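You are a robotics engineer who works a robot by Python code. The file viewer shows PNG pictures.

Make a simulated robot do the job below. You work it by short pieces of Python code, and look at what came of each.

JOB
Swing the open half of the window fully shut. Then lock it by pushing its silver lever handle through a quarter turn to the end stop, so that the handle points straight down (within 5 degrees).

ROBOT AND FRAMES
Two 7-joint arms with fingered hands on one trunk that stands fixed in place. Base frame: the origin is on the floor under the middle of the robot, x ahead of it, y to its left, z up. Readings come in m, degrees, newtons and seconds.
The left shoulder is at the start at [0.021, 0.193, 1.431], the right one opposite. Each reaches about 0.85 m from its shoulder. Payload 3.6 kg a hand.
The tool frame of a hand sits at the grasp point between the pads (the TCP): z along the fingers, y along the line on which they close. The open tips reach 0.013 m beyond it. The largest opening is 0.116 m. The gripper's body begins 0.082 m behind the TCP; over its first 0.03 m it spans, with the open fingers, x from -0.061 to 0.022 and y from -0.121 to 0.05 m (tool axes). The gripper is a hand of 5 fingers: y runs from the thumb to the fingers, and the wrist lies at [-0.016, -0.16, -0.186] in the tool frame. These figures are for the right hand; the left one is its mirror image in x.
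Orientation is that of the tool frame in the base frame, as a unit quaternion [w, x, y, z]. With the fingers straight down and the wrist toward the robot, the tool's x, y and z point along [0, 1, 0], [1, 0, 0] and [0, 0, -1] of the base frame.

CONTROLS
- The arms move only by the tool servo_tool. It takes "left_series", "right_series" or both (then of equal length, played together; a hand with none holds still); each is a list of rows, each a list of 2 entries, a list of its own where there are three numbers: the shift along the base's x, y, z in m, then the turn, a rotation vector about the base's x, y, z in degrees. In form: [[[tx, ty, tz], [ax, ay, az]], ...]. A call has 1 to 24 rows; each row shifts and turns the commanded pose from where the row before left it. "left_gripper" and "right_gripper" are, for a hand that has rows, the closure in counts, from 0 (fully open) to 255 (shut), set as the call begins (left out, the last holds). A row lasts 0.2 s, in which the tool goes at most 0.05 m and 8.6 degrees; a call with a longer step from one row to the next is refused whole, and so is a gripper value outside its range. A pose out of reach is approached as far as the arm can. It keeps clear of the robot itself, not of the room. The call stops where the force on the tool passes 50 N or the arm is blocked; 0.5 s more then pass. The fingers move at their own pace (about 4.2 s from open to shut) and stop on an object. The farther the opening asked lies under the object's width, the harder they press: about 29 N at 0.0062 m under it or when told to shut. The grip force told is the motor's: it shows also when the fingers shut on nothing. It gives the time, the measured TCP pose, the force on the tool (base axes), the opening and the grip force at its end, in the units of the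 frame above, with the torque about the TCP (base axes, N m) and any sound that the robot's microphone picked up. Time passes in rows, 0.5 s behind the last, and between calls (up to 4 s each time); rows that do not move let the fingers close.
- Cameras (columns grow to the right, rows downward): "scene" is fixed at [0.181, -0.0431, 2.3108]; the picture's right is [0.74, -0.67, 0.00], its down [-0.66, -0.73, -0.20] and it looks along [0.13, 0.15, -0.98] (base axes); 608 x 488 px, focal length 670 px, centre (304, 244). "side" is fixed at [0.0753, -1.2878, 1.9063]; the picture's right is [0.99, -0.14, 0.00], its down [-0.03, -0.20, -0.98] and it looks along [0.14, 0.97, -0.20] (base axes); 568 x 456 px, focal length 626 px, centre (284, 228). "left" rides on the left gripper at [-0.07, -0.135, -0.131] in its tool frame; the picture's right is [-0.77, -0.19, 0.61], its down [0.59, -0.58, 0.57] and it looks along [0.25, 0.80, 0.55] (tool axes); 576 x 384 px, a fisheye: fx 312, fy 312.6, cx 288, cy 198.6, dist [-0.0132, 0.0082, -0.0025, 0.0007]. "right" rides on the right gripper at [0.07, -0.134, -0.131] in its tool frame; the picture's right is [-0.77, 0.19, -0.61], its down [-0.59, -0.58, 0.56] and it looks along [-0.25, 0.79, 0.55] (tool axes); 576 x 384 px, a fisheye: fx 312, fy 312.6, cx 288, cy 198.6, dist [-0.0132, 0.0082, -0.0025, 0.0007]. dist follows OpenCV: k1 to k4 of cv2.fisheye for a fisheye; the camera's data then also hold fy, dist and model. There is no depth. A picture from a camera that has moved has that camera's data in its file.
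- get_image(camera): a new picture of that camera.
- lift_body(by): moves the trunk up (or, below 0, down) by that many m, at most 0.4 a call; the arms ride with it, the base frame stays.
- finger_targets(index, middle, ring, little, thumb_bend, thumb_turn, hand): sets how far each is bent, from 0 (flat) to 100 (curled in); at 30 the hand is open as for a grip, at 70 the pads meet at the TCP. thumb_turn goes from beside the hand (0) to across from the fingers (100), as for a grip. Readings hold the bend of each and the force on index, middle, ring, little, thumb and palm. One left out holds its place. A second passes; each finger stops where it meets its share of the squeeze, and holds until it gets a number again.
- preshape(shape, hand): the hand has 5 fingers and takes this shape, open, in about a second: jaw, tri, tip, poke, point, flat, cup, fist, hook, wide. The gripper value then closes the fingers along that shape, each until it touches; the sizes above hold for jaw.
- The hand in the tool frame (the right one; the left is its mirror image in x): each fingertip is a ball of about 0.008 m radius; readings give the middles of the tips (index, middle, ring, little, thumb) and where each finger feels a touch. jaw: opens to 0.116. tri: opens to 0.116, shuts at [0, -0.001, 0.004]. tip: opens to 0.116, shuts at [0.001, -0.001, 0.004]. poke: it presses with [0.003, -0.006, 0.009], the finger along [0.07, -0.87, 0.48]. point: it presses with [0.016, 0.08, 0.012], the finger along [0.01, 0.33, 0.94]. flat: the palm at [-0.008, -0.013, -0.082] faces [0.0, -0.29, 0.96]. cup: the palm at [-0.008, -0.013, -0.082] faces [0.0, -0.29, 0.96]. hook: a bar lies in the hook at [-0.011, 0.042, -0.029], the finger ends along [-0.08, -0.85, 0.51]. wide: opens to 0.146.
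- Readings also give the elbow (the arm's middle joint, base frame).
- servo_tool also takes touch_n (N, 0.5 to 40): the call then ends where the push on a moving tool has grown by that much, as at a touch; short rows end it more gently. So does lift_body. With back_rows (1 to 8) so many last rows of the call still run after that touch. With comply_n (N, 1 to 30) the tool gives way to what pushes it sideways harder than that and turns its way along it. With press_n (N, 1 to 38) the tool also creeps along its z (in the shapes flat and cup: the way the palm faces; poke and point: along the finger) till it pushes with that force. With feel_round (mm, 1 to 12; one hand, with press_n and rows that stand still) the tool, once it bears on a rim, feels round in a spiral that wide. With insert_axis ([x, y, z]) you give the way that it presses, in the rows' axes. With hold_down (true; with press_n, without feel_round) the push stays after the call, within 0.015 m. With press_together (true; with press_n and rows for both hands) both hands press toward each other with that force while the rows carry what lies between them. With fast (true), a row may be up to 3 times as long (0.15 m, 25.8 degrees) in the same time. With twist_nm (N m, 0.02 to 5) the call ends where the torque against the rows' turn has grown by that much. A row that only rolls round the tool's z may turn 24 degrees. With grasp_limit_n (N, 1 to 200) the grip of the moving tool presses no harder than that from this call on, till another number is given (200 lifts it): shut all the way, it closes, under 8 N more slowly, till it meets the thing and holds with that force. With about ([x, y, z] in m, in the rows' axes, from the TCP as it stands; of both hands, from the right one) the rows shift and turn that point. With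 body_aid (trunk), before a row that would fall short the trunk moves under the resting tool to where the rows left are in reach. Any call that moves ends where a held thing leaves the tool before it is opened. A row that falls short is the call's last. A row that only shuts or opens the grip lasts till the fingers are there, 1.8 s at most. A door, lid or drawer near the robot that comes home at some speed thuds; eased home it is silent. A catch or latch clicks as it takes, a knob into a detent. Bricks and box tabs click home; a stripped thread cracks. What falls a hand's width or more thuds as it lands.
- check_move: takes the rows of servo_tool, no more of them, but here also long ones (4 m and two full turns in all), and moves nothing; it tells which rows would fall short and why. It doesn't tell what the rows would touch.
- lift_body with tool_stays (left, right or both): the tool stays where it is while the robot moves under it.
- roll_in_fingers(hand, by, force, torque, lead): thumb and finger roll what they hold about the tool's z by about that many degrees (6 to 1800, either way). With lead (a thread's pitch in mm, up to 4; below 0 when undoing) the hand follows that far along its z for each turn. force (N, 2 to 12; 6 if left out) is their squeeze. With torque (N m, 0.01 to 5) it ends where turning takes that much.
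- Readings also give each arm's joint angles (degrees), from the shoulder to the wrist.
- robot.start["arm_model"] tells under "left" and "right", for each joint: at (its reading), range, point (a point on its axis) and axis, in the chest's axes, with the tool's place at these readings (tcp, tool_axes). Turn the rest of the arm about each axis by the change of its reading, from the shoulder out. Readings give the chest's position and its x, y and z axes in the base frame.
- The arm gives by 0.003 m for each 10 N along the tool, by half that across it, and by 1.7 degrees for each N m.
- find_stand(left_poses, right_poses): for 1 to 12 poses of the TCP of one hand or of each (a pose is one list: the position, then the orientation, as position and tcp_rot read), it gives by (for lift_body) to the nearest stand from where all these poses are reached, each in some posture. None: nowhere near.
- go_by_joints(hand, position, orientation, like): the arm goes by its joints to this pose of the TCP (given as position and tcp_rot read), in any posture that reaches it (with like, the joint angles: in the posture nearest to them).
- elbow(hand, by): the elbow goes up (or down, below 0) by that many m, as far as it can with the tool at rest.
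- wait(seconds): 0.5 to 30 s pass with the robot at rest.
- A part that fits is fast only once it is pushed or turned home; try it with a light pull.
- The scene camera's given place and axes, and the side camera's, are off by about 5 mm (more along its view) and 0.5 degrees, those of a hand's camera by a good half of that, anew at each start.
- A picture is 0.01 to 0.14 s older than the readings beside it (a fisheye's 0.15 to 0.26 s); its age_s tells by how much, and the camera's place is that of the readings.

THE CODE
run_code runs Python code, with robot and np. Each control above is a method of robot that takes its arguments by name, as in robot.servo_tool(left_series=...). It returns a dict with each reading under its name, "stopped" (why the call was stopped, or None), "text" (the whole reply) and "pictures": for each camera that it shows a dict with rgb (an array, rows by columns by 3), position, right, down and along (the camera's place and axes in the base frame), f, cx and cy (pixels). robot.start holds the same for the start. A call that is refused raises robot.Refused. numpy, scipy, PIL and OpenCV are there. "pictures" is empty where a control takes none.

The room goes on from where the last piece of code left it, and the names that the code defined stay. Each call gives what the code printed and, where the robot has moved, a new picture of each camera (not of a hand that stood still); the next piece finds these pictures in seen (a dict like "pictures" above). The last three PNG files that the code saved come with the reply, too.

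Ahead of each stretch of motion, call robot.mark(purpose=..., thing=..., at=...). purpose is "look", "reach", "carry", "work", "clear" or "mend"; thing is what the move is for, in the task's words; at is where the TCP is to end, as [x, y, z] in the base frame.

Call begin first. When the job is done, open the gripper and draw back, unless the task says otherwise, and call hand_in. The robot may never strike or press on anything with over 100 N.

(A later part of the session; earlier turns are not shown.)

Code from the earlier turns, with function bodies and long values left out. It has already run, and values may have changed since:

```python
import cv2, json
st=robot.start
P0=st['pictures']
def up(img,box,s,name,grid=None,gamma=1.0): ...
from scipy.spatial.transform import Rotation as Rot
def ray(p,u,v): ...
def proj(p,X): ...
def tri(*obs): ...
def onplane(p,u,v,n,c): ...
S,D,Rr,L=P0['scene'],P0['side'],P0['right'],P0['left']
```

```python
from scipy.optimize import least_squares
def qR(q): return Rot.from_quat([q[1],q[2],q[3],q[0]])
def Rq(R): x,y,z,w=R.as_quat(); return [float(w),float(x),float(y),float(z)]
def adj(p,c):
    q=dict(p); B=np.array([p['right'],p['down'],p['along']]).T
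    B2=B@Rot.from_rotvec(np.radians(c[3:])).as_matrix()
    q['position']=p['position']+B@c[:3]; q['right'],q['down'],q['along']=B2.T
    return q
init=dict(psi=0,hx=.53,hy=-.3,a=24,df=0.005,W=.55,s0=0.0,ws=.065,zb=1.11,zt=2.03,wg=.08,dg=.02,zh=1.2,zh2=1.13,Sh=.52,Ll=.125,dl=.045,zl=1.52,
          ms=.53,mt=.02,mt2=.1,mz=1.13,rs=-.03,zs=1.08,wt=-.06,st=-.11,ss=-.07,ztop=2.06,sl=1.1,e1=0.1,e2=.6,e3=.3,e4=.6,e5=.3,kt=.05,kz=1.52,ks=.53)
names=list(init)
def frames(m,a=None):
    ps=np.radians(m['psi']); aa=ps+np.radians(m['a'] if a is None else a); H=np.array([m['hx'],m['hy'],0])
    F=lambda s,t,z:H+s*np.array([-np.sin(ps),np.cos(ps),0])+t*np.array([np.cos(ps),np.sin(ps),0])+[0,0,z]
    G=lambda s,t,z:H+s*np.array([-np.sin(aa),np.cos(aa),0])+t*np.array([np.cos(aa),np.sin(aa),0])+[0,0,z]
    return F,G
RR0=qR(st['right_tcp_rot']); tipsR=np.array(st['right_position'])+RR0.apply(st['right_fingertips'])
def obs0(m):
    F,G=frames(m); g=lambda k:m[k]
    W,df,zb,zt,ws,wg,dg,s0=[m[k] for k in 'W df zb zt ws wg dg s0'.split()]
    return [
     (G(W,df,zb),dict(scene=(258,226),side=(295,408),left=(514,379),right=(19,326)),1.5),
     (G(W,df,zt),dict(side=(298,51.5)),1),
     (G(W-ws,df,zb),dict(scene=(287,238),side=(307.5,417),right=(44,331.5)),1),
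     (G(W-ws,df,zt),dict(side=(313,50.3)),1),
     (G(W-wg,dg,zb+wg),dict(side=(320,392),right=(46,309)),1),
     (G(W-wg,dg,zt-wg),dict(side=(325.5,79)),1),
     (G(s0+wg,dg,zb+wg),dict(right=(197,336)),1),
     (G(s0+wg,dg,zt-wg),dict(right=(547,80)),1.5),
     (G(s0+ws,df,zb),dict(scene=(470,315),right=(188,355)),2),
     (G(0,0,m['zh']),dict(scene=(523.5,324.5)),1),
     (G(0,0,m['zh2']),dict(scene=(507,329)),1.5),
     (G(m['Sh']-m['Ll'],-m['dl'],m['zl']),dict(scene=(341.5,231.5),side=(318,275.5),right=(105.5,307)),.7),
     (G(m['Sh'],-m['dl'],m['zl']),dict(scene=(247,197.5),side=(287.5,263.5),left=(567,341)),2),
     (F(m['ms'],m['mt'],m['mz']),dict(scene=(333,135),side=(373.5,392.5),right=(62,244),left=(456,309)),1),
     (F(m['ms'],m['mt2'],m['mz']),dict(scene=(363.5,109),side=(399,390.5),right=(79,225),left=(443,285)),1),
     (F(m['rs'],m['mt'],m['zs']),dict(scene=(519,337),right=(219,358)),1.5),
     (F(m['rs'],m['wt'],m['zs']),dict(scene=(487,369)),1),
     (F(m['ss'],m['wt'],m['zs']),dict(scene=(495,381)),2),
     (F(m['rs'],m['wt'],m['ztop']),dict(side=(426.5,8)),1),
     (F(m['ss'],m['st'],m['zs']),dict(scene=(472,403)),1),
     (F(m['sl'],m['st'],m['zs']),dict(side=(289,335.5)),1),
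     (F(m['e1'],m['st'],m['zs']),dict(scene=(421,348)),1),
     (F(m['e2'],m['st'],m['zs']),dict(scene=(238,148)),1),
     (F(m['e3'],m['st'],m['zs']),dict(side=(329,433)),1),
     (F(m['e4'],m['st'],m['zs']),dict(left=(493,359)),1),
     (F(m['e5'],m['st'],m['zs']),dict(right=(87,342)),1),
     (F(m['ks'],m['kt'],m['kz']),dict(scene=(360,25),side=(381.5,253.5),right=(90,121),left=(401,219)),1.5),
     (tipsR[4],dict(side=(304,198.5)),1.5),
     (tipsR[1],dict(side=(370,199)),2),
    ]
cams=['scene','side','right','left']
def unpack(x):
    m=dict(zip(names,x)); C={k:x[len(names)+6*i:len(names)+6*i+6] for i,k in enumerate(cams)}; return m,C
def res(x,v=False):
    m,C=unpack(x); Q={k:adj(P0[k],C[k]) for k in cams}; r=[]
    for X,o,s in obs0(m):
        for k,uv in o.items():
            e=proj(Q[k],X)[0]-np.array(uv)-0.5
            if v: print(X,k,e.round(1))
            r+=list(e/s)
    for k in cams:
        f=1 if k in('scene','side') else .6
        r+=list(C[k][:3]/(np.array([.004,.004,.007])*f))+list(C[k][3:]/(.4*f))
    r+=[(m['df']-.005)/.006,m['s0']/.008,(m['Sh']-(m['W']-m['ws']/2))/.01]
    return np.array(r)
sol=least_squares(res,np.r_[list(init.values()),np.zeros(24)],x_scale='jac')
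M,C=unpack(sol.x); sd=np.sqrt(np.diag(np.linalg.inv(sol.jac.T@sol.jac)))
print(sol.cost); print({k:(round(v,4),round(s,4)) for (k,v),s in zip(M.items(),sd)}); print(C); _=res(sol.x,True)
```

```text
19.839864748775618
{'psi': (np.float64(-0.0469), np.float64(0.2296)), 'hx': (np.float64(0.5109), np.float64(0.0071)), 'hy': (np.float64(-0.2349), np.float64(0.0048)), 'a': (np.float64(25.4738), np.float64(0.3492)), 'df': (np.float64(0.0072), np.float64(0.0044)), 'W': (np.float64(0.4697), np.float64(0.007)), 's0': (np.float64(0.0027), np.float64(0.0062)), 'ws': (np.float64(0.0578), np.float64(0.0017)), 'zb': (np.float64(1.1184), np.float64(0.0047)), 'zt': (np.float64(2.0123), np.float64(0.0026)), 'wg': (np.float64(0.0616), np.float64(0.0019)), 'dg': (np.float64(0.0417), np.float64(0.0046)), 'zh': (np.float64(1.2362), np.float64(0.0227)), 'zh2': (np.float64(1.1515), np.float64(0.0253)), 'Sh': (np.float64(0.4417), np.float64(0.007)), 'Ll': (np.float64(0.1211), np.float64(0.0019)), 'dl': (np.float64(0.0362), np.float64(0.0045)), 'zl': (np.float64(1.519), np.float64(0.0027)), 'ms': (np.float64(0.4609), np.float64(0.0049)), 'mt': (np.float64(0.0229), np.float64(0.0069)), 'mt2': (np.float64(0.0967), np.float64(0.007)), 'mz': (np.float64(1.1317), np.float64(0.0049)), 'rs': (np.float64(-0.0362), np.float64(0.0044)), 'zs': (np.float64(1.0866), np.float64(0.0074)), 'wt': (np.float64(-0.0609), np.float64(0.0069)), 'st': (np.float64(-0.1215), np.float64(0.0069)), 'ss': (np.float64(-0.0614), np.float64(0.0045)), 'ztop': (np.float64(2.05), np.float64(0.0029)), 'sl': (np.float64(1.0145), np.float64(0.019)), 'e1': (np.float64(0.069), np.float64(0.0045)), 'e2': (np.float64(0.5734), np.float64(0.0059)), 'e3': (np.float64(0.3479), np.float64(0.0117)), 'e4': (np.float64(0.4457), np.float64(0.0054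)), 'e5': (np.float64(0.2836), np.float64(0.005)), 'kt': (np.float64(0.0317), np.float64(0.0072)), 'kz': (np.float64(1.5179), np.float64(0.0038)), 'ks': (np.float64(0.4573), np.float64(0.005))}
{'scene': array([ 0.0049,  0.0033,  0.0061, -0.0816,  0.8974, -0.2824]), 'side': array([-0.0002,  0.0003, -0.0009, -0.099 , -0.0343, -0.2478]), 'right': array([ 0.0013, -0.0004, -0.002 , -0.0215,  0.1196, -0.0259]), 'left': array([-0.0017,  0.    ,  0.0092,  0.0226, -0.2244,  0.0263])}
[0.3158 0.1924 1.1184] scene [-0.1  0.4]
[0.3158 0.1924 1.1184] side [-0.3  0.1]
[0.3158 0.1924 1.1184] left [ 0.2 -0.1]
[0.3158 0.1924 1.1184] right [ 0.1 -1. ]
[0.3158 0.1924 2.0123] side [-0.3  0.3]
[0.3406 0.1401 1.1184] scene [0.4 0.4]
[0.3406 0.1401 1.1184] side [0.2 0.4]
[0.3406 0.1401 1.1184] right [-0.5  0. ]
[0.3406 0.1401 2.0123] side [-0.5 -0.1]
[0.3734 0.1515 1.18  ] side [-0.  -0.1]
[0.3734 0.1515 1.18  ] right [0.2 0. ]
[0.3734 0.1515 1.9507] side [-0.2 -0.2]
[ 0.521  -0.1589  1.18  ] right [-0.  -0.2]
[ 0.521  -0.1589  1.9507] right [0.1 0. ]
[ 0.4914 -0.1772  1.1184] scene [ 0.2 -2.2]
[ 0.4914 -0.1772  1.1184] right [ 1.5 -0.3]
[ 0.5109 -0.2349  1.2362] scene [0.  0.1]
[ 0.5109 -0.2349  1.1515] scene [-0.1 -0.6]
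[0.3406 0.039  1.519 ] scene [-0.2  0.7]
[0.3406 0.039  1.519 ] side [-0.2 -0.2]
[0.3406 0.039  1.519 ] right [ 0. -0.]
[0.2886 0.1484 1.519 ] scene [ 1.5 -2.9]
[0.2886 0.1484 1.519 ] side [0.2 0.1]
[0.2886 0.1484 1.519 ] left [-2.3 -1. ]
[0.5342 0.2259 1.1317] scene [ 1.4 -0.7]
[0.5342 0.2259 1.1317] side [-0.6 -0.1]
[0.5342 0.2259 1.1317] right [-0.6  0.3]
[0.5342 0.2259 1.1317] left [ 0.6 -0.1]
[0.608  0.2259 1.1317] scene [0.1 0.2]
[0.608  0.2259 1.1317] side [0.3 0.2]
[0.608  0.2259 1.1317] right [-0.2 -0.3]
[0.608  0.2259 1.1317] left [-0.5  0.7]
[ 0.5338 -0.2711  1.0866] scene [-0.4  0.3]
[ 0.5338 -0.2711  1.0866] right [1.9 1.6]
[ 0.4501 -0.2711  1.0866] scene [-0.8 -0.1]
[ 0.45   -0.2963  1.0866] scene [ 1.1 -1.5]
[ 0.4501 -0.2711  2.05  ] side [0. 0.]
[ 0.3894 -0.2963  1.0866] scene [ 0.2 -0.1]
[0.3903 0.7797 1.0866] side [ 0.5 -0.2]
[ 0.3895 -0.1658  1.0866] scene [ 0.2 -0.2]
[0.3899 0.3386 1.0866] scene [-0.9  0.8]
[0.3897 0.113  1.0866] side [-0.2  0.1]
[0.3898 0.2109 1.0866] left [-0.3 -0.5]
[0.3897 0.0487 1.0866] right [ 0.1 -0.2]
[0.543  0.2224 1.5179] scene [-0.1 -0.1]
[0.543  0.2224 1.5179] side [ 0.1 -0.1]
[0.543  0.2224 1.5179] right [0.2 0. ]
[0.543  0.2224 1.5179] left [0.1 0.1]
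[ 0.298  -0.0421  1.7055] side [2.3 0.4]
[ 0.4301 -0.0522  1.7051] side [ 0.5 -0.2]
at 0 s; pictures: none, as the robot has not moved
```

```python
AM=st['arm_model']
def fk(side,q,rd=st):
    a=AM[side]; R=np.eye(3); t=np.zeros(3); pts=[]
    for i in range(7):
        p=np.array(a['point'][i]); ax=np.array(a['axis'][i]); ax=ax/np.linalg.norm(ax)
        pts.append(R@p+t)
        Ri=Rot.from_rotvec(ax*np.radians(q[i]-a['at'][i])).as_matrix()
        t=t+R@(p-Ri@p); R=R@Ri
    Cx=np.array(rd['chest axes']).T; c=np.array(rd['chest position'])
    return Cx@(R@np.array(a['tcp'])+t)+c, Rot.from_matrix(Cx@R@np.array(a['tool_axes']).T), np.array(pts)@Cx.T+c
for s in('left','right'):
    p,R,pts=fk(s,st[s+'_joint angles']); print(p,Rq(R)); print(pts)
R0=Rot.from_matrix(np.array([[0,1,0],[1,0,0],[0,0,-1.]]).T)
def rz(a): return Rot.from_euler('z',a,degrees=True)
def ry(a): return Rot.from_euler('y',a,degrees=True)
def rx(a): return Rot.from_euler('x',a,degrees=True)
def rows(poses):
    return [[(b[0]-a[0]).tolist(),np.degrees((b[1]*a[1].inv()).as_rotvec()).tolist()] for a,b in zip(poses[:-1],poses[1:])]
def pose(rd,s): return (np.array(rd[s+'_position']),qR(rd[s+'_tcp_rot']))
# flat hand: fingers along +x, palm down
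Rflat=ry(-16.8)*R0
print(Rflat.apply([0,.96,.29]),Rflat.apply([0,-.29,.96]))
def Rhand(yaw,pitch,roll): return rz(yaw)*ry(pitch)*rx(roll)*Rflat
cpt=np.array([-0.01,0.105,-0.05])
SP=np.array([0.475,0.207,1.519])
def leverpose(th,R,r=0.085,off=0.016):
    t=np.radians(th); u=np.array([0,-np.cos(t),-np.sin(t)]); n=np.array([0,np.sin(t),-np.cos(t)])
    return (SP+r*u-off*n-R.apply(cpt),R)
for yaw0,p0,yaw1,p1 in[(35,0,25,0),(35,10,25,-15),(45,0,30,0),(20,0,15,0),(30,-15,20,-20)]:
    ps=[pose(st,'right'),leverpose(0,Rhand(yaw0,p0,0),off=0.04)]+[leverpose(th,Rhand(yaw0+(yaw1-yaw0)*th/90,p0+(p1-p0)*th/90,th)) for th in range(0,91,15)]
    r=robot.check_move(right_series=rows(ps)); print(yaw0,p0,yaw1,p1,r['text']); print([ (p+R.apply([-0.016,-0.16,-0.186])).round(3) for p,R in (ps[2],ps[5],ps[-1])])
print(r.keys())
for yaw in (0,-15):
    R=rz(yaw)*R0
    ps=[pose(st,'left'),(np.array([.27,.25,1.72]),R),(np.array([.275,.155,1.72]),R),(np.array([.49,.197,1.72]),R)]
    print(yaw,robot.check_move(left_series=rows(ps))['text'])
```

```text
[0.3934 0.2874 1.7253] [0.0008800749778972569, 0.7068319909033517, 0.7073809056599406, 0.00012810682816366404]
[[0.0215 0.1241 1.4312]
 [0.0209 0.1921 1.4313]
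 [0.0226 0.2467 1.5072]
 [0.0475 0.3579 1.6958]
 [0.1011 0.3556 1.7762]
 [0.233  0.3036 1.9114]
 [0.274  0.3036 1.8746]]
[ 0.3628 -0.0426  1.7096] [-0.0005031237656005409, 0.7065196493750466, 0.7076930904968807, 0.00047071903664313176]
[[ 0.0216 -0.1251  1.4312]
 [ 0.0354 -0.1828  1.4645]
 [ 0.0866 -0.2198  1.5336]
 [ 0.2033 -0.2813  1.71  ]
 [ 0.214  -0.2193  1.7834]
 [ 0.2027 -0.0593  1.8959]
 [ 0.2435 -0.0592  1.8591]]
[ 1.0028  0.     -0.0002] [-0.0002  0.     -1.0028]
35 0 25 0 right hand would fall short: row 7, 8 (row 7: joint 5 at its end (1 is at the shoulder); short by 0.008 m and 4.0 degrees; another posture of the arm reaches the last pose; with body_aid the robot looks for a place from which the rows are in reach)
right fingertips at the last pose, as now bent (base frame): [[0.427, 0.239, 1.452], [0.427, 0.239, 1.433], [0.428, 0.234, 1.415], [0.43, 0.214, 1.399], [0.296, 0.219, 1.444]]
[array([ 0.238, -0.051,  1.589]), array([ 0.242, -0.047,  1.504]), array([0.232, 0.019, 1.428])]
35 10 25 -15 right hand would fall short: row 6, 7, 8 (row 6: joint 4, 5 at its end (1 is at the shoulder); short by 0.005 m and 2.0 degrees; another posture of the arm reaches the last pose; with body_aid the robot looks for a place from which the rows are in reach)
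right fingertips at the last pose, as now bent (base frame): [[0.423, 0.237, 1.446], [0.428, 0.239, 1.428], [0.433, 0.237, 1.41], [0.439, 0.219, 1.393], [0.298, 0.22, 1.405]]
[array([ 0.25 , -0.043,  1.639]), array([ 0.241, -0.048,  1.491]), array([0.243, 0.023, 1.352])]
45 0 30 0 right hand would fall short: row 8 (row 8: the arm would meet the robot's body; short by 0.005 m and 3.0 degrees; another posture of the arm reaches the last pose; with body_aid the robot looks for a place from which the rows are in reach)
right fingertips at the last pose, as now bent (base frame): [[0.423, 0.235, 1.452], [0.423, 0.235, 1.433], [0.424, 0.23, 1.415], [0.429, 0.21, 1.399], [0.294, 0.204, 1.444]]
[array([ 0.272, -0.089,  1.589]), array([ 0.268, -0.076,  1.504]), array([ 0.248, -0.002,  1.428])]
20 0 15 0 right hand would fall short: row 7, 8 (row 7: joint 5 at its end (1 is at the shoulder); short by 0.006 m and 4.0 degrees; another posture of the arm reaches the last pose; with body_aid the robot looks for a place from which the rows are in reach)
right fingertips at the last pose, as now bent (base frame): [[0.436, 0.246, 1.452], [0.436, 0.246, 1.433], [0.436, 0.241, 1.415], [0.435, 0.221, 1.399], [0.303, 0.25, 1.444]]
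[array([0.202, 0.016, 1.589]), array([0.208, 0.007, 1.504]), array([0.206, 0.063, 1.428])]
30 -15 20 -20 right hand would fall short: row 3, 4, 5, 6, 7, 8 (row 3: joint 4, 5 at its end (1 is at the shoulder); short by 0.008 m and 4.0 degrees; another posture of the arm reaches the last pose; with body_aid the robot looks for a place from which the rows are in reach)
right fingertips at the last pose, as now bent (base frame): [[0.427, 0.241, 1.444], [0.433, 0.243, 1.426], [0.439, 0.241, 1.409], [0.445, 0.223, 1.392], [0.304, 0.237, 1.392]]
[array([ 0.221, -0.032,  1.511]), array([ 0.23 , -0.025,  1.414]), array([0.237, 0.047, 1.328])]
dict_keys(['stopped', 'text', 'right hand would fall short', 'right fingertips at the last pose, as now bent (base frame)', 'pictures'])
0 left hand would fall short: row 3 (row 3: joint 2 at its end (1 is at the shoulder); short by 0.103 m and 0.0 degrees; another posture of the arm reaches the last pose; with body_aid the robot looks for a place from which the rows are in reach)
left fingertips at the last pose, as now bent (base frame): [[0.555, 0.188, 1.714], [0.555, 0.207, 1.714], [0.555, 0.225, 1.719], [0.555, 0.241, 1.739], [0.422, 0.197, 1.715]]
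-15 left hand would fall short: row 3 (row 3: joint 2 at its end (1 is at the shoulder); short by 0.064 m and 0.0 degrees; another posture of the arm reaches the last pose; with body_aid the robot looks for a place from which the rows are in reach)
left fingertips at the last pose, as now bent (base frame): [[0.551, 0.171, 1.714], [0.556, 0.189, 1.714], [0.56, 0.207, 1.719], [0.565, 0.222, 1.739], [0.425, 0.214, 1.715]]
at 0 s; pictures: scene, side
```

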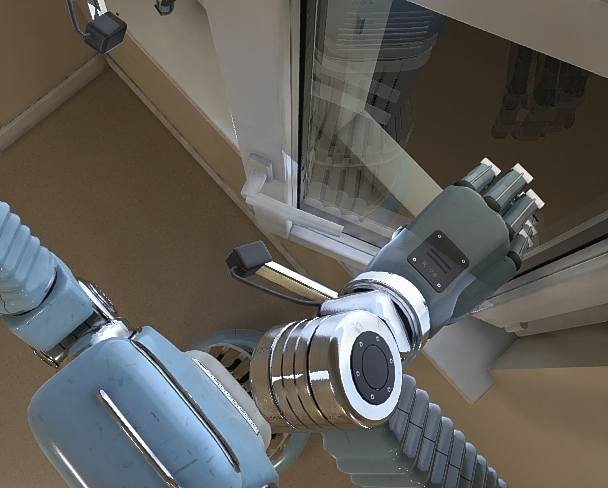

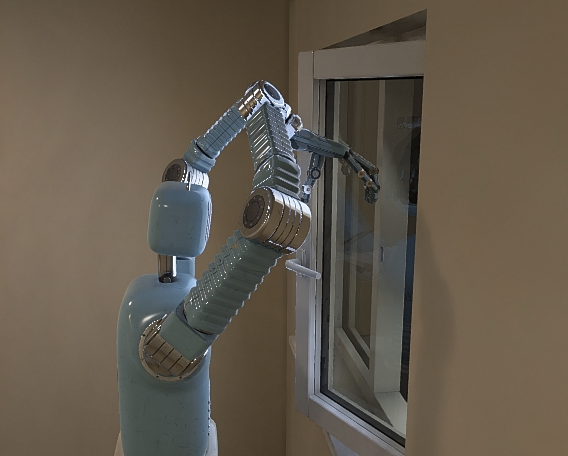

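```python
import time
def marg(side,q):
    rg=np.array(AM[side]['range']); return np.minimum(q-rg[:,0],rg[:,1]-q)
def fkj(side,q,rd=st):
    a=AM[side]; R=np.eye(3); t=np.zeros(3); pts=[];axs=[]
    for i in range(7):
        p=np.array(a['point'][i]); ax=np.array(a['axis'][i]); ax=ax/np.linalg.norm(ax)
        pts.append(R@p+t); axs.append(R@ax)
        Ri=cv2.Rodrigues(ax*np.radians(q[i]-a['at'][i]))[0]
        t=t+R@(p-Ri@p); R=R@Ri
    Cx=np.array(rd['chest axes']).T; c=np.array(rd['chest position'])
    P=Cx@(R@np.array(a['tcp'])+t)+c; pts=np.array(pts)@Cx.T+c; axs=np.array(axs)@Cx.T
    J=np.r_[np.cross(axs,P-pts).T,axs.T]
    return P,Cx@R@np.array(a['tool_axes']).T,pts,J
def ikstep(side,q,p,R,n=30,rd=st,null=0.0):
    q=np.array(q,float); Rm=R.as_matrix(); rg=np.array(AM[side]['range'])
    for i in range(n):
        P,Rc,pts,J=fkj(side,q,rd)
        e=np.r_[p-P,cv2.Rodrigues(Rm@Rc.T)[0].ravel()]
        Ji=J.T@np.linalg.inv(J@J.T+1e-5*np.eye(6))
        dq=Ji@e
        if null and i<n-4:
            g=np.exp(-(q-rg[:,0])/15)-np.exp(-(rg[:,1]-q)/15)
            dq+=null*(np.eye(7)-Ji@J)@np.clip(g,-2,2)
        m=np.abs(dq).max()
        if m>.2:dq*=.2/m
        q+=np.degrees(dq)
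    return q,pts
def interp(a,b,n): return [(a[0]+(b[0]-a[0])*i/n,Rot.from_rotvec((b[1]*a[1].inv()).as_rotvec()*i/n)*a[1]) for i in range(1,n+1)]
def track(side,ps,q0,null=0.0,rd=st):
    q=q0
    for a,b in zip(ps[:-1],ps[1:]):
        for p,R in interp(a,b,6): q,pts=ikstep(side,q,p,R,10,rd,null)
        print('  ',b[0].round(3),q.round(0),'marg',marg(side,q).min().round(0),'elb',pts[3].round(2),'wr',pts[5].round(2))
fist=np.array([0.01,0.026,-0.04])
for yaw,pit,z in [(0,-17,1.75),(-15,-17,1.75),(-15,-30,1.75),(-15,0,1.66),(-25,-17,1.72),(-15,-17,1.68)]:
    R=rz(yaw)*ry(pit)*R0; o=R.apply(fist)
    ps=[pose(st,'left'),(np.array([.296,.26,z])-o,R),(np.array([.30,.165,z])-o,R),(np.array([.518,.207,z])-o,R)]
    print(yaw,pit,z,robot.check_move(left_series=rows(ps))['text'].split('\n')[0])
    track('left',ps,st['left_joint angles'])
```

```text
0 -17 1.75 every row is in reach
   [0.283 0.25  1.704] [ 31. 124.  46. 105. 111. -92.  43.] marg 23.0 elb [-0.    0.44  1.62] wr [0.08 0.27 1.84]
   [0.287 0.155 1.704] [ 25. 138.  49. 107. 118. -82.  53.] marg 9.0 elb [-0.03  0.39  1.67] wr [0.08 0.17 1.84]
   [0.505 0.197 1.704] [ -8. 149.  44.  82. 115. -56.  36.] marg -2.0 elb [0.07 0.34 1.7 ] wr [0.3  0.21 1.84]
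-15 -17 1.75 every row is in reach
   [0.281 0.254 1.704] [ 27. 116.  50. 101. 117. -90.  29.] marg 25.0 elb [0.02 0.46 1.59] wr [0.08 0.32 1.84]
   [0.285 0.159 1.704] [ 23. 129.  51. 106. 122. -78.  40.] marg 18.0 elb [-0.01  0.42  1.64] wr [0.09 0.23 1.84]
   [0.503 0.201 1.704] [-12. 143.  47.  78. 129. -53.  13.] marg 4.0 elb [0.08 0.37 1.69] wr [0.31 0.27 1.84]
-15 -30 1.75 every row is in reach
   [0.291 0.251 1.702] [ 32. 105.  52. 114. 105. -85.  36.] marg 30.0 elb [0.04 0.48 1.54] wr [0.07 0.33 1.78]
   [0.295 0.156 1.702] [ 29. 120.  49. 119. 108. -71.  50.] marg 25.0 elb [0.   0.45 1.61] wr [0.08 0.23 1.78]
   [0.513 0.198 1.702] [ -6. 136.  41.  94. 113. -35.  27.] marg 11.0 elb [0.06 0.4  1.67] wr [0.29 0.27 1.78]
-15 0 1.66 every row is in reach
   [0.268 0.257 1.62 ] [ 24. 113.  48. 107. 123. -98.  31.] marg 17.0 elb [0.03 0.47 1.58] wr [0.12 0.31 1.81]
   [0.272 0.162 1.62 ] [ 20. 128.  48. 111. 130. -83.  40.] marg 19.0 elb [0.   0.42 1.64] wr [0.12 0.22 1.81]
   [0.49  0.204 1.62 ] [-16. 145.  45.  79. 134. -63.  11.] marg 2.0 elb [0.09 0.36 1.69] wr [0.34 0.26 1.81]
-25 -17 1.72 every row is in reach
   [0.28  0.257 1.674] [ 25. 107.  52. 104. 120. -89.  22.] marg 26.0 elb [0.04 0.48 1.55] wr [0.1  0.36 1.81]
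   [0.284 0.162 1.674] [ 23. 119.  51. 111. 124. -75.  33.] marg 28.0 elb [0.01 0.45 1.61] wr [0.1  0.26 1.81]
   [0.502 0.204 1.674] [-14. 138.  46.  81. 139. -49.  -2.] marg 9.0 elb [0.08 0.39 1.67] wr [0.32 0.31 1.81]
-15 -17 1.68 every row is in reach
   [0.281 0.254 1.634] [ 30. 102.  52. 118. 111. -94.  37.] marg 21.0 elb [0.05 0.49 1.53] wr [0.08 0.32 1.77]
   [0.285 0.159 1.634] [ 28. 119.  48. 123. 116. -77.  49.] marg 21.0 elb [0.01 0.45 1.6 ] wr [0.09 0.23 1.77]
   [0.503 0.201 1.634] [ -7. 137.  40.  95. 120. -43.  23.] marg 10.0 elb [0.06 0.39 1.67] wr [0.31 0.27 1.77]
at 0 s; pictures: scene, side
```

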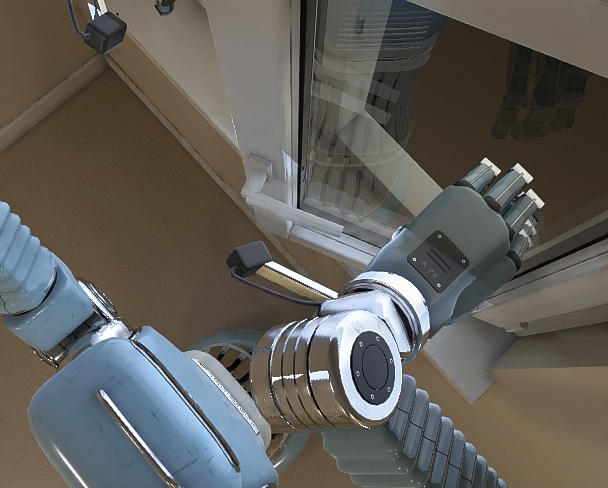

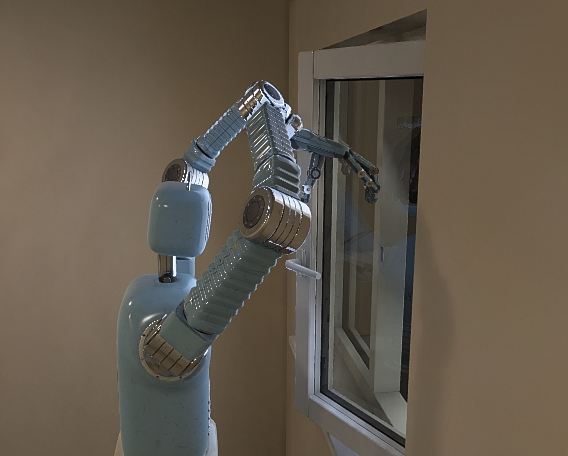

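```python
Sc=adj(P0['scene'],C['scene']); Dc=adj(P0['side'],C['side'])
print('head',onplane(Dc,180,180,[0,1,0],0),onplane(Dc,211,215,[0,1,0],0),onplane(Dc,148,220,[0,1,0],0),'chest',onplane(Dc,209,380,[0,1,0],-0.08))
for yaw0,p0,yaw1,p1,r0,r1 in[(35,0,25,0,0,90),(35,10,25,20,0,90),(30,15,25,25,0,80),(30,20,30,30,10,70),(20,20,20,25,0,90)]:
    ps=[pose(st,'right'),leverpose(0,Rhand(yaw0,p0,r0),off=0.04)]+[leverpose(th,Rhand(yaw0+(yaw1-yaw0)*th/90,p0+(p1-p0)*th/90,r0+(r1-r0)*th/90)) for th in (0,30,60,90,97)]
    r=robot.check_move(right_series=rows(ps)); print(yaw0,p0,yaw1,p1,r0,r1,r['text'].split('\n')[0])
    track('right',ps,st['right_joint angles'],null=0.02)
```

```text
head [0.0423 0.     1.7435] [0.1037 0.     1.6696] [-0.0249  0.      1.6619] chest [ 0.0912 -0.08    1.3394]
35 0 25 0 0 90 right hand would fall short: row 5, 6 (row 5: joint 5 at its end (1 is at the shoulder); short by 0.034 m and 18.0 degrees; another posture of the arm reaches the last pose; with body_aid the robot looks for a place from which the rows are in reach)
   [0.399 0.081 1.481] [ 105.   57.  -59.  135. -118.   72. -101.] marg 9.0 elb [ 0.28 -0.34  1.59] wr [ 0.24 -0.05  1.61]
   [0.399 0.081 1.457] [ 103.   57.  -61.  137. -123.   72.  -99.] marg 7.0 elb [ 0.29 -0.34  1.57] wr [ 0.24 -0.05  1.59]
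   [0.377 0.121 1.428] [  88.   52.  -57.  141. -136.   69.  -72.] marg 3.0 elb [ 0.31 -0.33  1.5 ] wr [ 0.24 -0.06  1.53]
   [0.365 0.174 1.423] [  72.   38.  -55.  141. -157.   70.  -49.] marg 3.0 elb [ 0.33 -0.3   1.4 ] wr [ 0.24 -0.03  1.48]
   [0.364 0.226 1.444] [  56.   18.  -53.  135. -180.   68.  -36.] marg -16.0 elb [ 0.31 -0.22  1.28] wr [0.23 0.02 1.43]
   [0.365 0.236 1.452] [  50.   11.  -52.  133. -185.   66.  -36.] marg -21.0 elb [ 0.28 -0.19  1.24] wr [0.23 0.03 1.42]
35 10 25 20 0 90 every row is in reach
   [0.389 0.074 1.497] [ 109.   56.  -56.  126. -101.   75. -111.] marg 18.0 elb [ 0.28 -0.33  1.6 ] wr [ 0.25 -0.04  1.66]
   [0.389 0.074 1.473] [ 108.   56.  -58.  129. -104.   74. -108.] marg 15.0 elb [ 0.28 -0.33  1.6 ] wr [ 0.25 -0.04  1.64]
   [0.366 0.114 1.449] [  99.   54.  -55.  132. -109.   68.  -79.] marg 12.0 elb [ 0.3  -0.33  1.55] wr [ 0.26 -0.05  1.6 ]
   [0.36  0.171 1.449] [  90.   44.  -54.  134. -125.   67.  -46.] marg 10.0 elb [ 0.33 -0.3   1.5 ] wr [ 0.26 -0.02  1.56]
   [0.372 0.229 1.473] [  84.   29.  -53.  130. -145.   74.  -14.] marg 14.0 elb [ 0.35 -0.23  1.44] wr [0.25 0.02 1.53]
   [0.377 0.241 1.481] [  84.   26.  -53.  129. -149.   76.   -7.] marg 15.0 elb [ 0.35 -0.21  1.44] wr [0.24 0.04 1.52]
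30 15 25 25 0 80 every row is in reach
   [0.38  0.079 1.506] [ 115.   52.  -57.  120.  -95.   81. -109.] marg 24.0 elb [ 0.28 -0.3   1.63] wr [ 0.24 -0.02  1.69]
   [0.38  0.079 1.482] [ 114.   53.  -60.  124.  -98.   79. -106.] marg 20.0 elb [ 0.28 -0.3   1.62] wr [ 0.24 -0.02  1.66]
   [0.364 0.116 1.455] [ 106.   52.  -58.  128. -101.   71.  -80.] marg 16.0 elb [ 0.3  -0.31  1.58] wr [ 0.26 -0.03  1.63]
   [0.36  0.17  1.449] [  99.   46.  -58.  129. -113.   67.  -50.] marg 15.0 elb [ 0.32 -0.29  1.55] wr [ 0.26 -0.01  1.59]
   [0.37  0.229 1.467] [  94.   34.  -57.  126. -129.   69.  -20.] marg 18.0 elb [ 0.35 -0.24  1.51] wr [0.26 0.03 1.56]
   [0.374 0.242 1.474] [  94.   32.  -57.  125. -133.   69.  -13.] marg 19.0 elb [ 0.35 -0.23  1.5 ] wr [0.26 0.04 1.56]
30 20 30 30 10 70 every row is in reach
   [0.371 0.089 1.518] [ 114.   52.  -55.  115.  -88.   81. -105.] marg 29.0 elb [ 0.28 -0.3   1.62] wr [ 0.26 -0.02  1.71]
   [0.371 0.089 1.494] [ 113.   52.  -57.  119.  -91.   79. -103.] marg 25.0 elb [ 0.28 -0.3   1.62] wr [ 0.26 -0.02  1.68]
   [0.361 0.115 1.467] [106.  52. -57. 123. -93.  70. -84.] marg 21.0 elb [ 0.3  -0.31  1.59] wr [ 0.27 -0.03  1.65]
   [0.359 0.16  1.454] [ 102.   48.  -58.  124. -100.   64.  -63.] marg 20.0 elb [ 0.31 -0.3   1.56] wr [ 0.28 -0.01  1.61]
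   [0.364 0.216 1.462] [  99.   40.  -59.  120. -110.   61.  -40.] marg 24.0 elb [ 0.33 -0.26  1.54] wr [0.29 0.02 1.59]
   [0.367 0.229 1.467] [  99.   38.  -59.  119. -112.   60.  -35.] marg 25.0 elb [ 0.34 -0.25  1.54] wr [0.29 0.03 1.59]
20 20 20 25 0 90 every row is in reach
   [0.37  0.095 1.515] [ 123.   45.  -61.  113.  -90.   89. -100.] marg 26.0 elb [ 0.27 -0.25  1.66] wr [0.24 0.03 1.71]
   [0.37  0.095 1.491] [122.  46. -64. 116. -92.  86. -97.] marg 28.0 elb [ 0.27 -0.26  1.65] wr [0.24 0.03 1.69]
   [0.362 0.135 1.464] [114.  48. -63. 124. -99.  74. -67.] marg 20.0 elb [ 0.29 -0.28  1.62] wr [0.25 0.01 1.64]
   [0.365 0.188 1.46 ] [ 106.   43.  -63.  128. -116.   68.  -33.] marg 16.0 elb [ 0.32 -0.26  1.57] wr [0.25 0.01 1.59]
   [0.379 0.239 1.479] [  99.   32.  -61.  126. -137.   72.   -1.] marg 18.0 elb [ 0.34 -0.22  1.52] wr [0.24 0.05 1.55]
   [0.384 0.25  1.487] [  98.   29.  -62.  125. -142.   74.    7.] marg 19.0 elb [ 0.35 -0.21  1.52] wr [0.24 0.06 1.55]
at 0 s; pictures: scene, side
```

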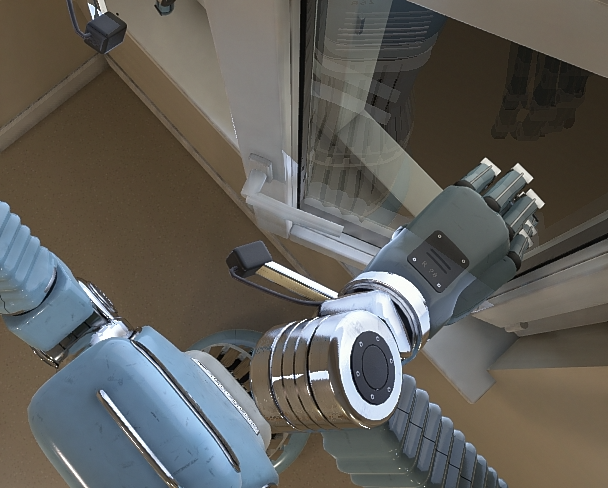

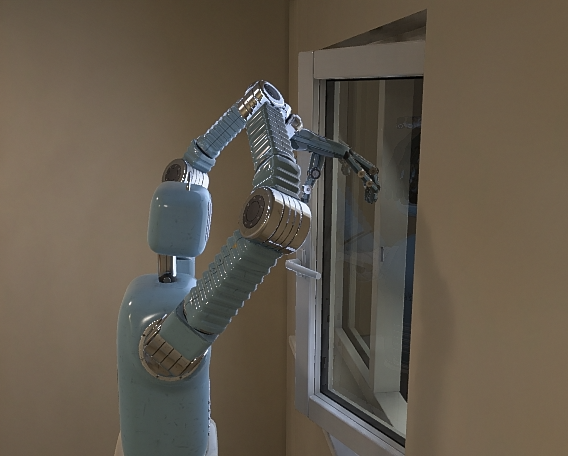

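```python
robot.mark(purpose="reach",thing="open half of the window",at=[0.29,0.135,1.73])
r=robot.preshape(shape='fist',hand='left'); print(r['text'])
```

```text
time_s: 1.6
left_position: [0.3942, 0.2882, 1.7257]
left_tcp_rot: [0.0, 0.707, 0.708, 0.0]
left_wrist_force: [1.1, 0.0, -0.5]
left_moment: [0.05, -0.03, -0.02]
left_finger_gap: 0.0
left_grasp_force: 0.0
left_shape: fist
left_bend: [96.0, 98.0, 99.0, 97.0, 97.0, 79.0]
left_finger forces: [0.1, 0.1, 0.0, 0.0, 0.0, 0.0]
left_fingertips: [[-0.0037, -0.0262, -0.0473], [0.0103, -0.027, -0.051], [0.0258, -0.0317, -0.0581], [0.0379, -0.0319, -0.06], [-0.0251, 0.0208, -0.0288]]
left_joint angles: [-1.3, 144.3, 44.0, 65.3, 127.0, -87.8, 15.5]
left_elbow: [0.0453, 0.358, 1.6984]
right_position: [0.3643, -0.042, 1.7098]
right_tcp_rot: [-0.001, 0.706, 0.708, 0.001]
right_wrist_force: [-0.4, -1.0, -0.3]
right_moment: [0.02, 0.02, -0.01]
right_finger_gap: 0.1161
right_grasp_force: 0.0
right_shape: jaw
right_bend: [30.0, 30.0, 30.0, 30.0, 30.0, 98.0]
right_finger forces: [0.1, 0.1, 0.0, 0.0, 0.0, 0.0]
right_fingertips: [[0.0086, 0.0659, 0.0055], [-0.0105, 0.0656, 0.0047], [-0.0277, 0.0662, 0.0007], [-0.0447, 0.0666, -0.0195], [0.0, -0.0665, 0.0043]]
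right_joint angles: [137.4, 53.8, -54.5, 86.0, -86.3, 115.2, -115.4]
right_elbow: [0.2066, -0.2812, 1.7092]
trunk travel left (down, up): [-0.623, 0.139]
chest position: [0.0015, -0.0003, 1.4312]
chest axes: [[1.0, 0.0, -0.0051], [0.0, 1.0, -0.0002], [0.0051, 0.0002, 1.0]]
at 2 s; pictures: scene, left, side
```

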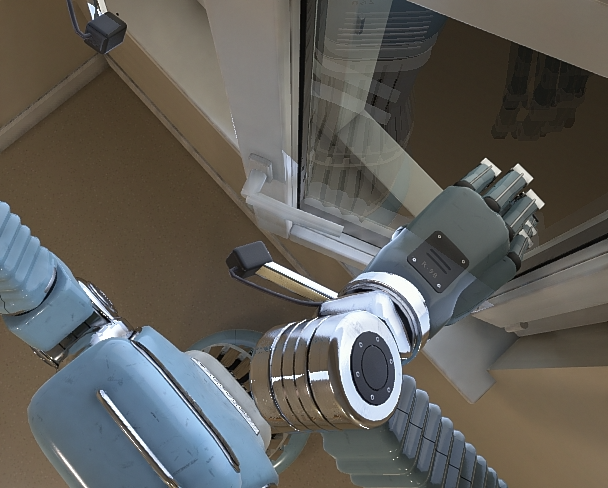

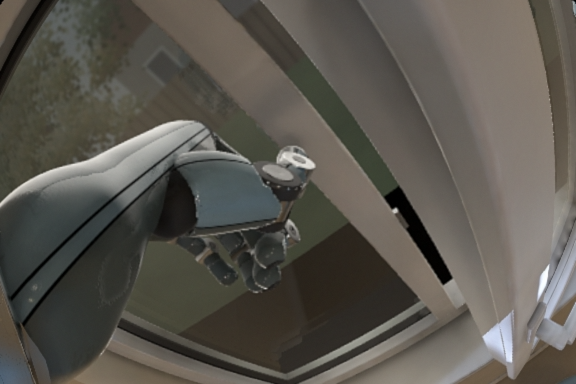

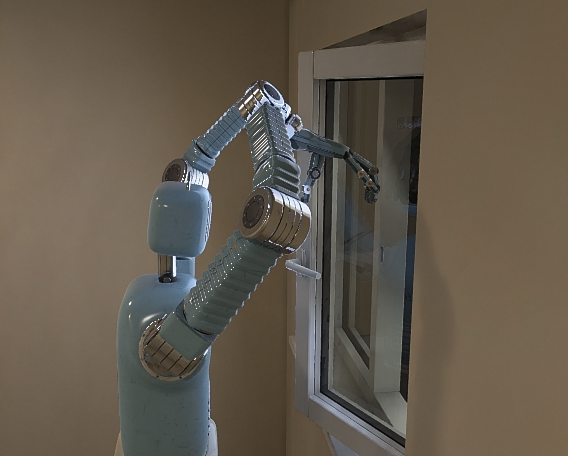

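```python
F,G=frames(M)
K=np.array([0.018,0.017,-0.035]); ZP=1.78
def pushpose(a,gap=0.0):
    _,Ga=frames(M,a); R=rz(-18+10*a/M['a'])*ry(-25)*R0
    return (Ga(0.440,M['df']-0.011-gap,ZP)-R.apply(K),R)
def sashdist(X,a):
    aa=np.radians(a+M['psi']); d=X[:,:2]-[M['hx'],M['hy']]
    s=d@[-np.sin(aa),np.cos(aa)]; t=d@[np.cos(aa),np.sin(aa)]
    return np.hypot(np.maximum(0,np.maximum(s-M['W'],-s)),np.maximum(0,np.maximum(M['df']-t,t-0.095)))
sm=lambda u:u*u*(3-2*u)
def slerp(a,b,u): return Rot.from_rotvec((b*a.inv()).as_rotvec()*u)*a
def bez(P,u):
    P=[np.array(p,float) for p in P]
    while len(P)>1: P=[a+(b-a)*u for a,b in zip(P[:-1],P[1:])]
    return P[0]
A=pose(r,'left'); B=pushpose(M['a'],0.018)
k0=A[0]+A[1].apply(K); k1=B[0]+B[1].apply(K); print(k0,k1,B[0])
ps=[A]; N=11
hand=np.array([[-0.025,0.021,-0.029],[-0.009,0.017,-0.035],[0.01,0.017,-0.035],[0.028,0.014,-0.04],[0.046,0.003,-0.045],[-0.02,-0.03,-0.06],[0.05,0,-0.085],[-0.07,-0.135,-0.131]])
for i in range(1,N+1):
    u=sm(i/N); R=slerp(A[1],B[1],u); k=bez([k0,[0.245,0.255,1.775],k1],u)
    ps.append((k-R.apply(K),R))
cl=[(sashdist(p+R.apply(hand),M['a']).min()-0.01).round(3) for p,R in ps]; print(cl)
chk=robot.check_move(left_series=rows(ps+[pushpose(a) for a in (25,20,15,10,5,0,-2)])); print(chk['text'])
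if min(cl)>0.012 and chk['text'].startswith('every'):
    robot.mark(purpose="reach",thing="open half of the window",at=B[0].tolist())
    r=robot.servo_tool(left_series=rows(ps)); print(r['text']); cmdL=B
```

```text
[0.4112 0.3062 1.7607] [0.3023 0.1531 1.78  ] [0.2992 0.1353 1.7411]
[np.float64(0.029), np.float64(0.023), np.float64(0.015), np.float64(0.016), np.float64(0.014), np.float64(0.007), np.float64(0.01), np.float64(0.02), np.float64(0.02), np.float64(0.018), np.float64(0.018), np.float64(0.018)]
every row is in reach
left fingertips at the last pose, as now bent (base frame): [[0.473, 0.199, 1.772], [0.476, 0.212, 1.775], [0.475, 0.23, 1.779], [0.476, 0.242, 1.782], [0.514, 0.162, 1.775]]
at 2 s; pictures: scene, side
```

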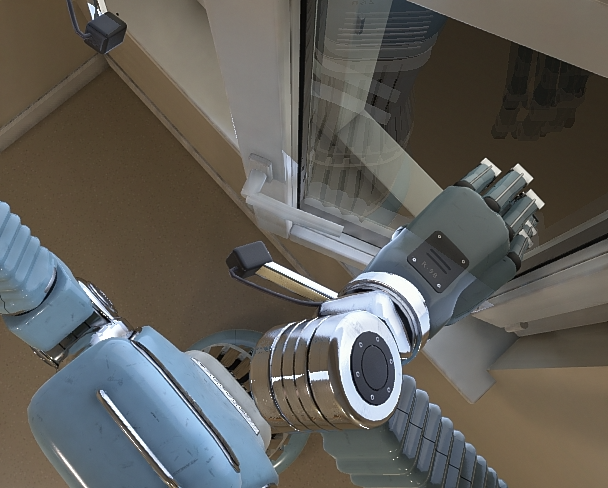

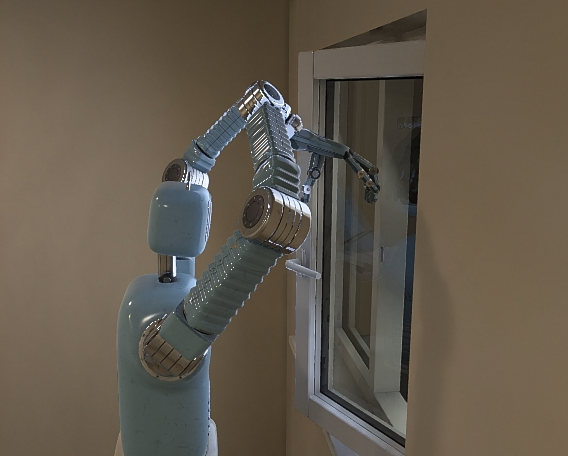

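```python
ps=[A]; N=12
for i in range(1,N+1):
    u=sm(i/N); R=slerp(A[1],B[1],u); k=bez([k0,[0.29,0.295,1.77],[0.25,0.215,1.78],k1],u)
    ps.append((k-R.apply(K),R))
cl=[float((sashdist(p+R.apply(hand),M['a']).min()-0.01).round(3)) for p,R in ps]; print(cl)
chk=robot.check_move(left_series=rows(ps+[pushpose(a) for a in (25,20,15,10,5,0,-2)])); print(chk['text'])
if min(cl)>0.014 and chk['text'].startswith('every'):
    robot.mark(purpose="reach",thing="open half of the window",at=B[0].tolist())
    r=robot.servo_tool(left_series=rows(ps)); print(r['text']); cmdL=B
```

```text
[0.029, 0.025, 0.02, 0.024, 0.026, 0.022, 0.015, 0.024, 0.027, 0.025, 0.021, 0.019, 0.018]
every row is in reach
left fingertips at the last pose, as now bent (base frame): [[0.473, 0.199, 1.773], [0.476, 0.213, 1.775], [0.474, 0.23, 1.779], [0.476, 0.242, 1.782], [0.514, 0.162, 1.775]]
time_s: 4.5
left_position: [0.2991, 0.136, 1.7392]
left_tcp_rot: [0.162, 0.737, 0.641, 0.142]
left_wrist_force: [-0.1, -0.3, 0.2]
left_moment: [0.03, -0.01, 0.01]
left_finger_gap: 0.0
left_grasp_force: 0.0
left_shape: fist
left_bend: [100.0, 100.0, 100.0, 100.0, 100.0, 79.0]
left_finger forces: [0.0, 0.0, 0.1, 0.0, 0.0, 0.0]
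left_fingertips: [[-0.0009, -0.0187, -0.0608], [0.0109, -0.0282, -0.0534], [0.025, -0.0307, -0.0604], [0.0364, -0.0323, -0.0661], [-0.0258, 0.0142, -0.0223]]
left_joint angles: [20.5, 135.8, 54.2, 104.8, 114.2, -74.5, 49.6]
left_elbow: [-0.0155, 0.3933, 1.6663]
right_position: [0.3645, -0.0418, 1.7097]
right_tcp_rot: [-0.001, 0.706, 0.708, 0.001]
right_wrist_force: [-0.6, 0.0, -0.4]
right_moment: [0.03, -0.01, 0.02]
right_finger_gap: 0.1161
right_grasp_force: 0.0
right_shape: jaw
right_bend: [30.0, 30.0, 30.0, 30.0, 30.0, 98.0]
right_finger forces: [0.1, 0.1, 0.0, 0.0, 0.0, 0.0]
right_fingertips: [[0.0086, 0.0659, 0.0055], [-0.0105, 0.0656, 0.0047], [-0.0277, 0.0662, 0.0007], [-0.0447, 0.0666, -0.0195], [0.0, -0.0665, 0.0043]]
right_joint angles: [137.4, 53.8, -54.6, 85.9, -86.4, 115.2, -115.5]
right_elbow: [0.2066, -0.2812, 1.7092]
left joints allow a turn about the tool's z of: [90.0, -30.0]
trunk travel left (down, up): [-0.623, 0.139]
chest position: [0.0016, -0.0004, 1.4307]
chest axes: [[1.0, 0.0, -0.0053], [0.0, 1.0, -0.0001], [0.0053, 0.0001, 1.0]]
at 4 s; pictures: scene, left, side
```

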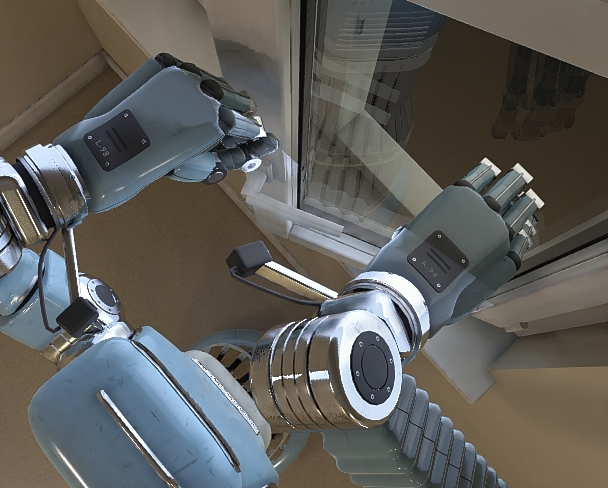

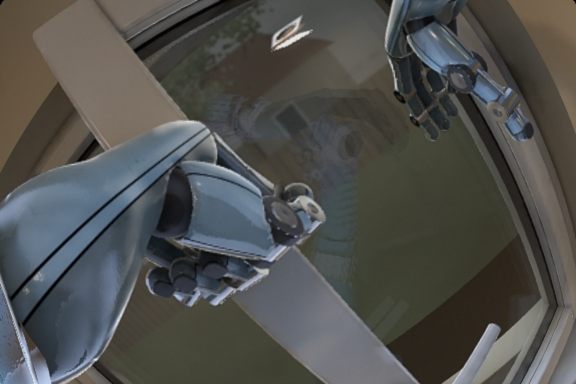

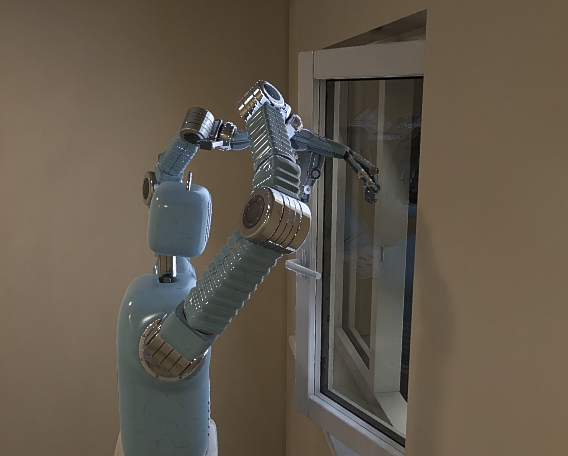

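```python
P1=dict(seen)
def pushpath(d):  # d: way gone, m
    if d<0.018: return pushpose(M['a'],0.018-d)
    return pushpose(M['a']-np.degrees((d-0.018)/0.44))
Dtot=0.018+np.radians(M['a']-3.0)*0.44; N=20
ps=[cmdL]+[pushpath(Dtot*sm(i/N)) for i in range(1,N+1)]
robot.mark(purpose="work",thing="open half of the window",at=pushpose(0)[0].tolist())
r=robot.servo_tool(left_series=rows(ps)); print(r['text']); cmdL=ps[-1]; print(cmdL[0])
```

```text
time_s: 9.0
left_position: [0.4773, 0.1879, 1.74]
left_tcp_rot: [0.177, 0.782, 0.583, 0.13]
left_wrist_force: [-1.0, -0.4, 0.4]
left_moment: [-0.02, 0.01, -0.01]
left_finger_gap: 0.1082
left_grasp_force: 0.1
left_shape: fist
left_bend: [100.0, 100.0, 100.0, 100.0, 100.0, 80.0]
left_finger forces: [0.0, 1.1, 0.0, 0.0, 0.0, 0.0]
left_fingertips: [[-0.0019, -0.0199, -0.0606], [0.0099, -0.0263, -0.054], [0.0259, -0.0311, -0.0605], [0.037, -0.0319, -0.0662], [-0.0258, 0.0142, -0.0223]]
left_touch: [-, [0.0135, 0.0252, -0.0227], -, -, -]
left_joint angles: [-7.5, 138.2, 51.0, 84.0, 121.6, -49.9, 19.5]
left_elbow: [0.0608, 0.3843, 1.6733]
right_position: [0.3642, -0.0418, 1.7097]
right_tcp_rot: [-0.001, 0.706, 0.708, 0.001]
right_wrist_force: [-0.7, -0.1, 0.0]
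right_moment: [0.01, 0.02, -0.02]
right_finger_gap: 0.1161
right_grasp_force: 0.1
right_shape: jaw
right_bend: [30.0, 30.0, 30.0, 30.0, 30.0, 98.0]
right_finger forces: [0.1, 0.0, 0.0, 0.0, 0.0, 0.0]
right_fingertips: [[0.0086, 0.0659, 0.0055], [-0.0105, 0.0656, 0.0047], [-0.0277, 0.0662, 0.0007], [-0.0447, 0.0666, -0.0195], [0.0, -0.0665, 0.0043]]
right_joint angles: [137.4, 53.8, -54.6, 85.9, -86.4, 115.2, -115.5]
right_elbow: [0.2066, -0.2812, 1.7092]
left joints allow a turn about the tool's z of: [40.0, -30.0]
trunk travel left (down, up): [-0.623, 0.139]
chest position: [0.0014, -0.0003, 1.4308]
chest axes: [[1.0, 0.0001, -0.0051], [-0.0001, 1.0, -0.0001], [0.0051, 0.0001, 1.0]]
[0.4787 0.1872 1.7411]
at 9 s; pictures: scene, left, side
```

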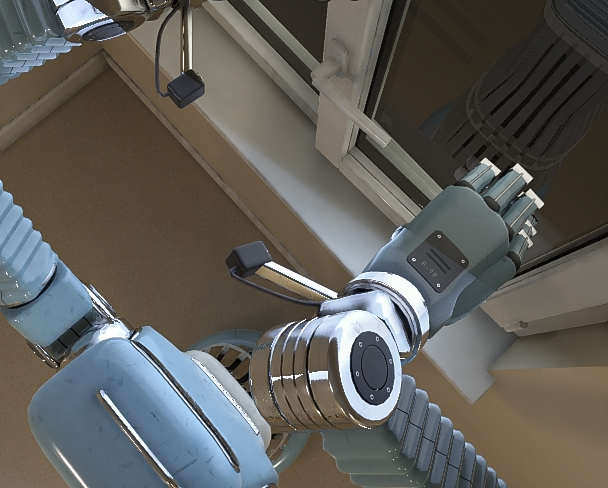

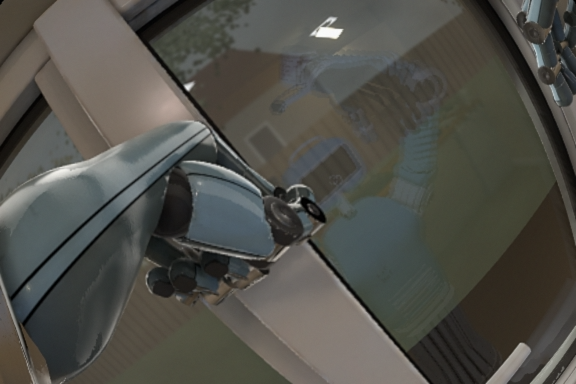

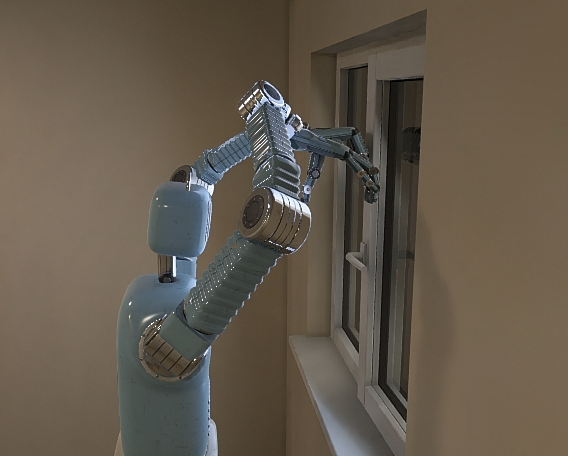

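```python
P2=dict(seen); r2=r
steps=[0.004]*4+[0.003]+[0.002]*9
robot.mark(purpose="work",thing="open half of the window",at=[0.503,0.188,1.74])
r=robot.servo_tool(left_series=[[[s,0,0],[0,0,0]] for s in steps],touch_n=12); print(r['text'])
```

```text
time_s: 11.6
left_position: [0.4982, 0.1867, 1.7416]
left_tcp_rot: [0.179, 0.781, 0.583, 0.134]
left_wrist_force: [-11.8, 0.3, -2.6]
left_moment: [-0.04, -0.31, 0.14]
left_finger_gap: 0.1082
left_grasp_force: 0.1
left_shape: fist
left_bend: [100.0, 100.0, 100.0, 100.0, 100.0, 80.0]
left_finger forces: [0.1, 11.0, 0.0, 0.2, 0.0, 0.0]
left_fingertips: [[-0.0019, -0.0191, -0.0604], [0.0099, -0.0263, -0.054], [0.0259, -0.0311, -0.0605], [0.037, -0.0319, -0.0662], [-0.0251, 0.0146, -0.0224]]
left_touch: [-, [0.0137, 0.0239, -0.0221], -, -, -]
left_joint angles: [-11.3, 140.7, 51.5, 80.5, 123.2, -47.4, 17.2]
left_elbow: [0.074, 0.377, 1.6784]
right_position: [0.3604, -0.0419, 1.7098]
right_tcp_rot: [-0.001, 0.706, 0.708, 0.002]
right_wrist_force: [-0.1, 0.7, -0.6]
right_moment: [-0.02, 0.01, -0.02]
right_finger_gap: 0.1161
right_grasp_force: 0.0
right_shape: jaw
right_bend: [30.0, 30.0, 30.0, 30.0, 30.0, 98.0]
right_finger forces: [0.0, 0.0, 0.0, 0.0, 0.0, 0.0]
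right_fingertips: [[0.0086, 0.0659, 0.0055], [-0.0105, 0.0656, 0.0047], [-0.0277, 0.0662, 0.0007], [-0.0447, 0.0666, -0.0195], [0.0, -0.0665, 0.0043]]
right_joint angles: [137.4, 53.8, -54.6, 85.9, -86.4, 115.2, -115.5]
right_elbow: [0.2032, -0.2812, 1.709]
left joints allow a turn about the tool's z of: [40.0, -30.0]
trunk travel left (down, up): [-0.623, 0.139]
chest position: [-0.0009, 0.0005, 1.4301]
chest axes: [[1.0, 0.0005, -0.0032], [-0.0005, 1.0, -0.0003], [0.0032, 0.0003, 1.0]]
stopped in row 10 (left hand): the force on the tool changed by as much as was asked; the commanded pose now lies on the row's line, as far along as the tool got
at 12 s; pictures: scene, left, side
```

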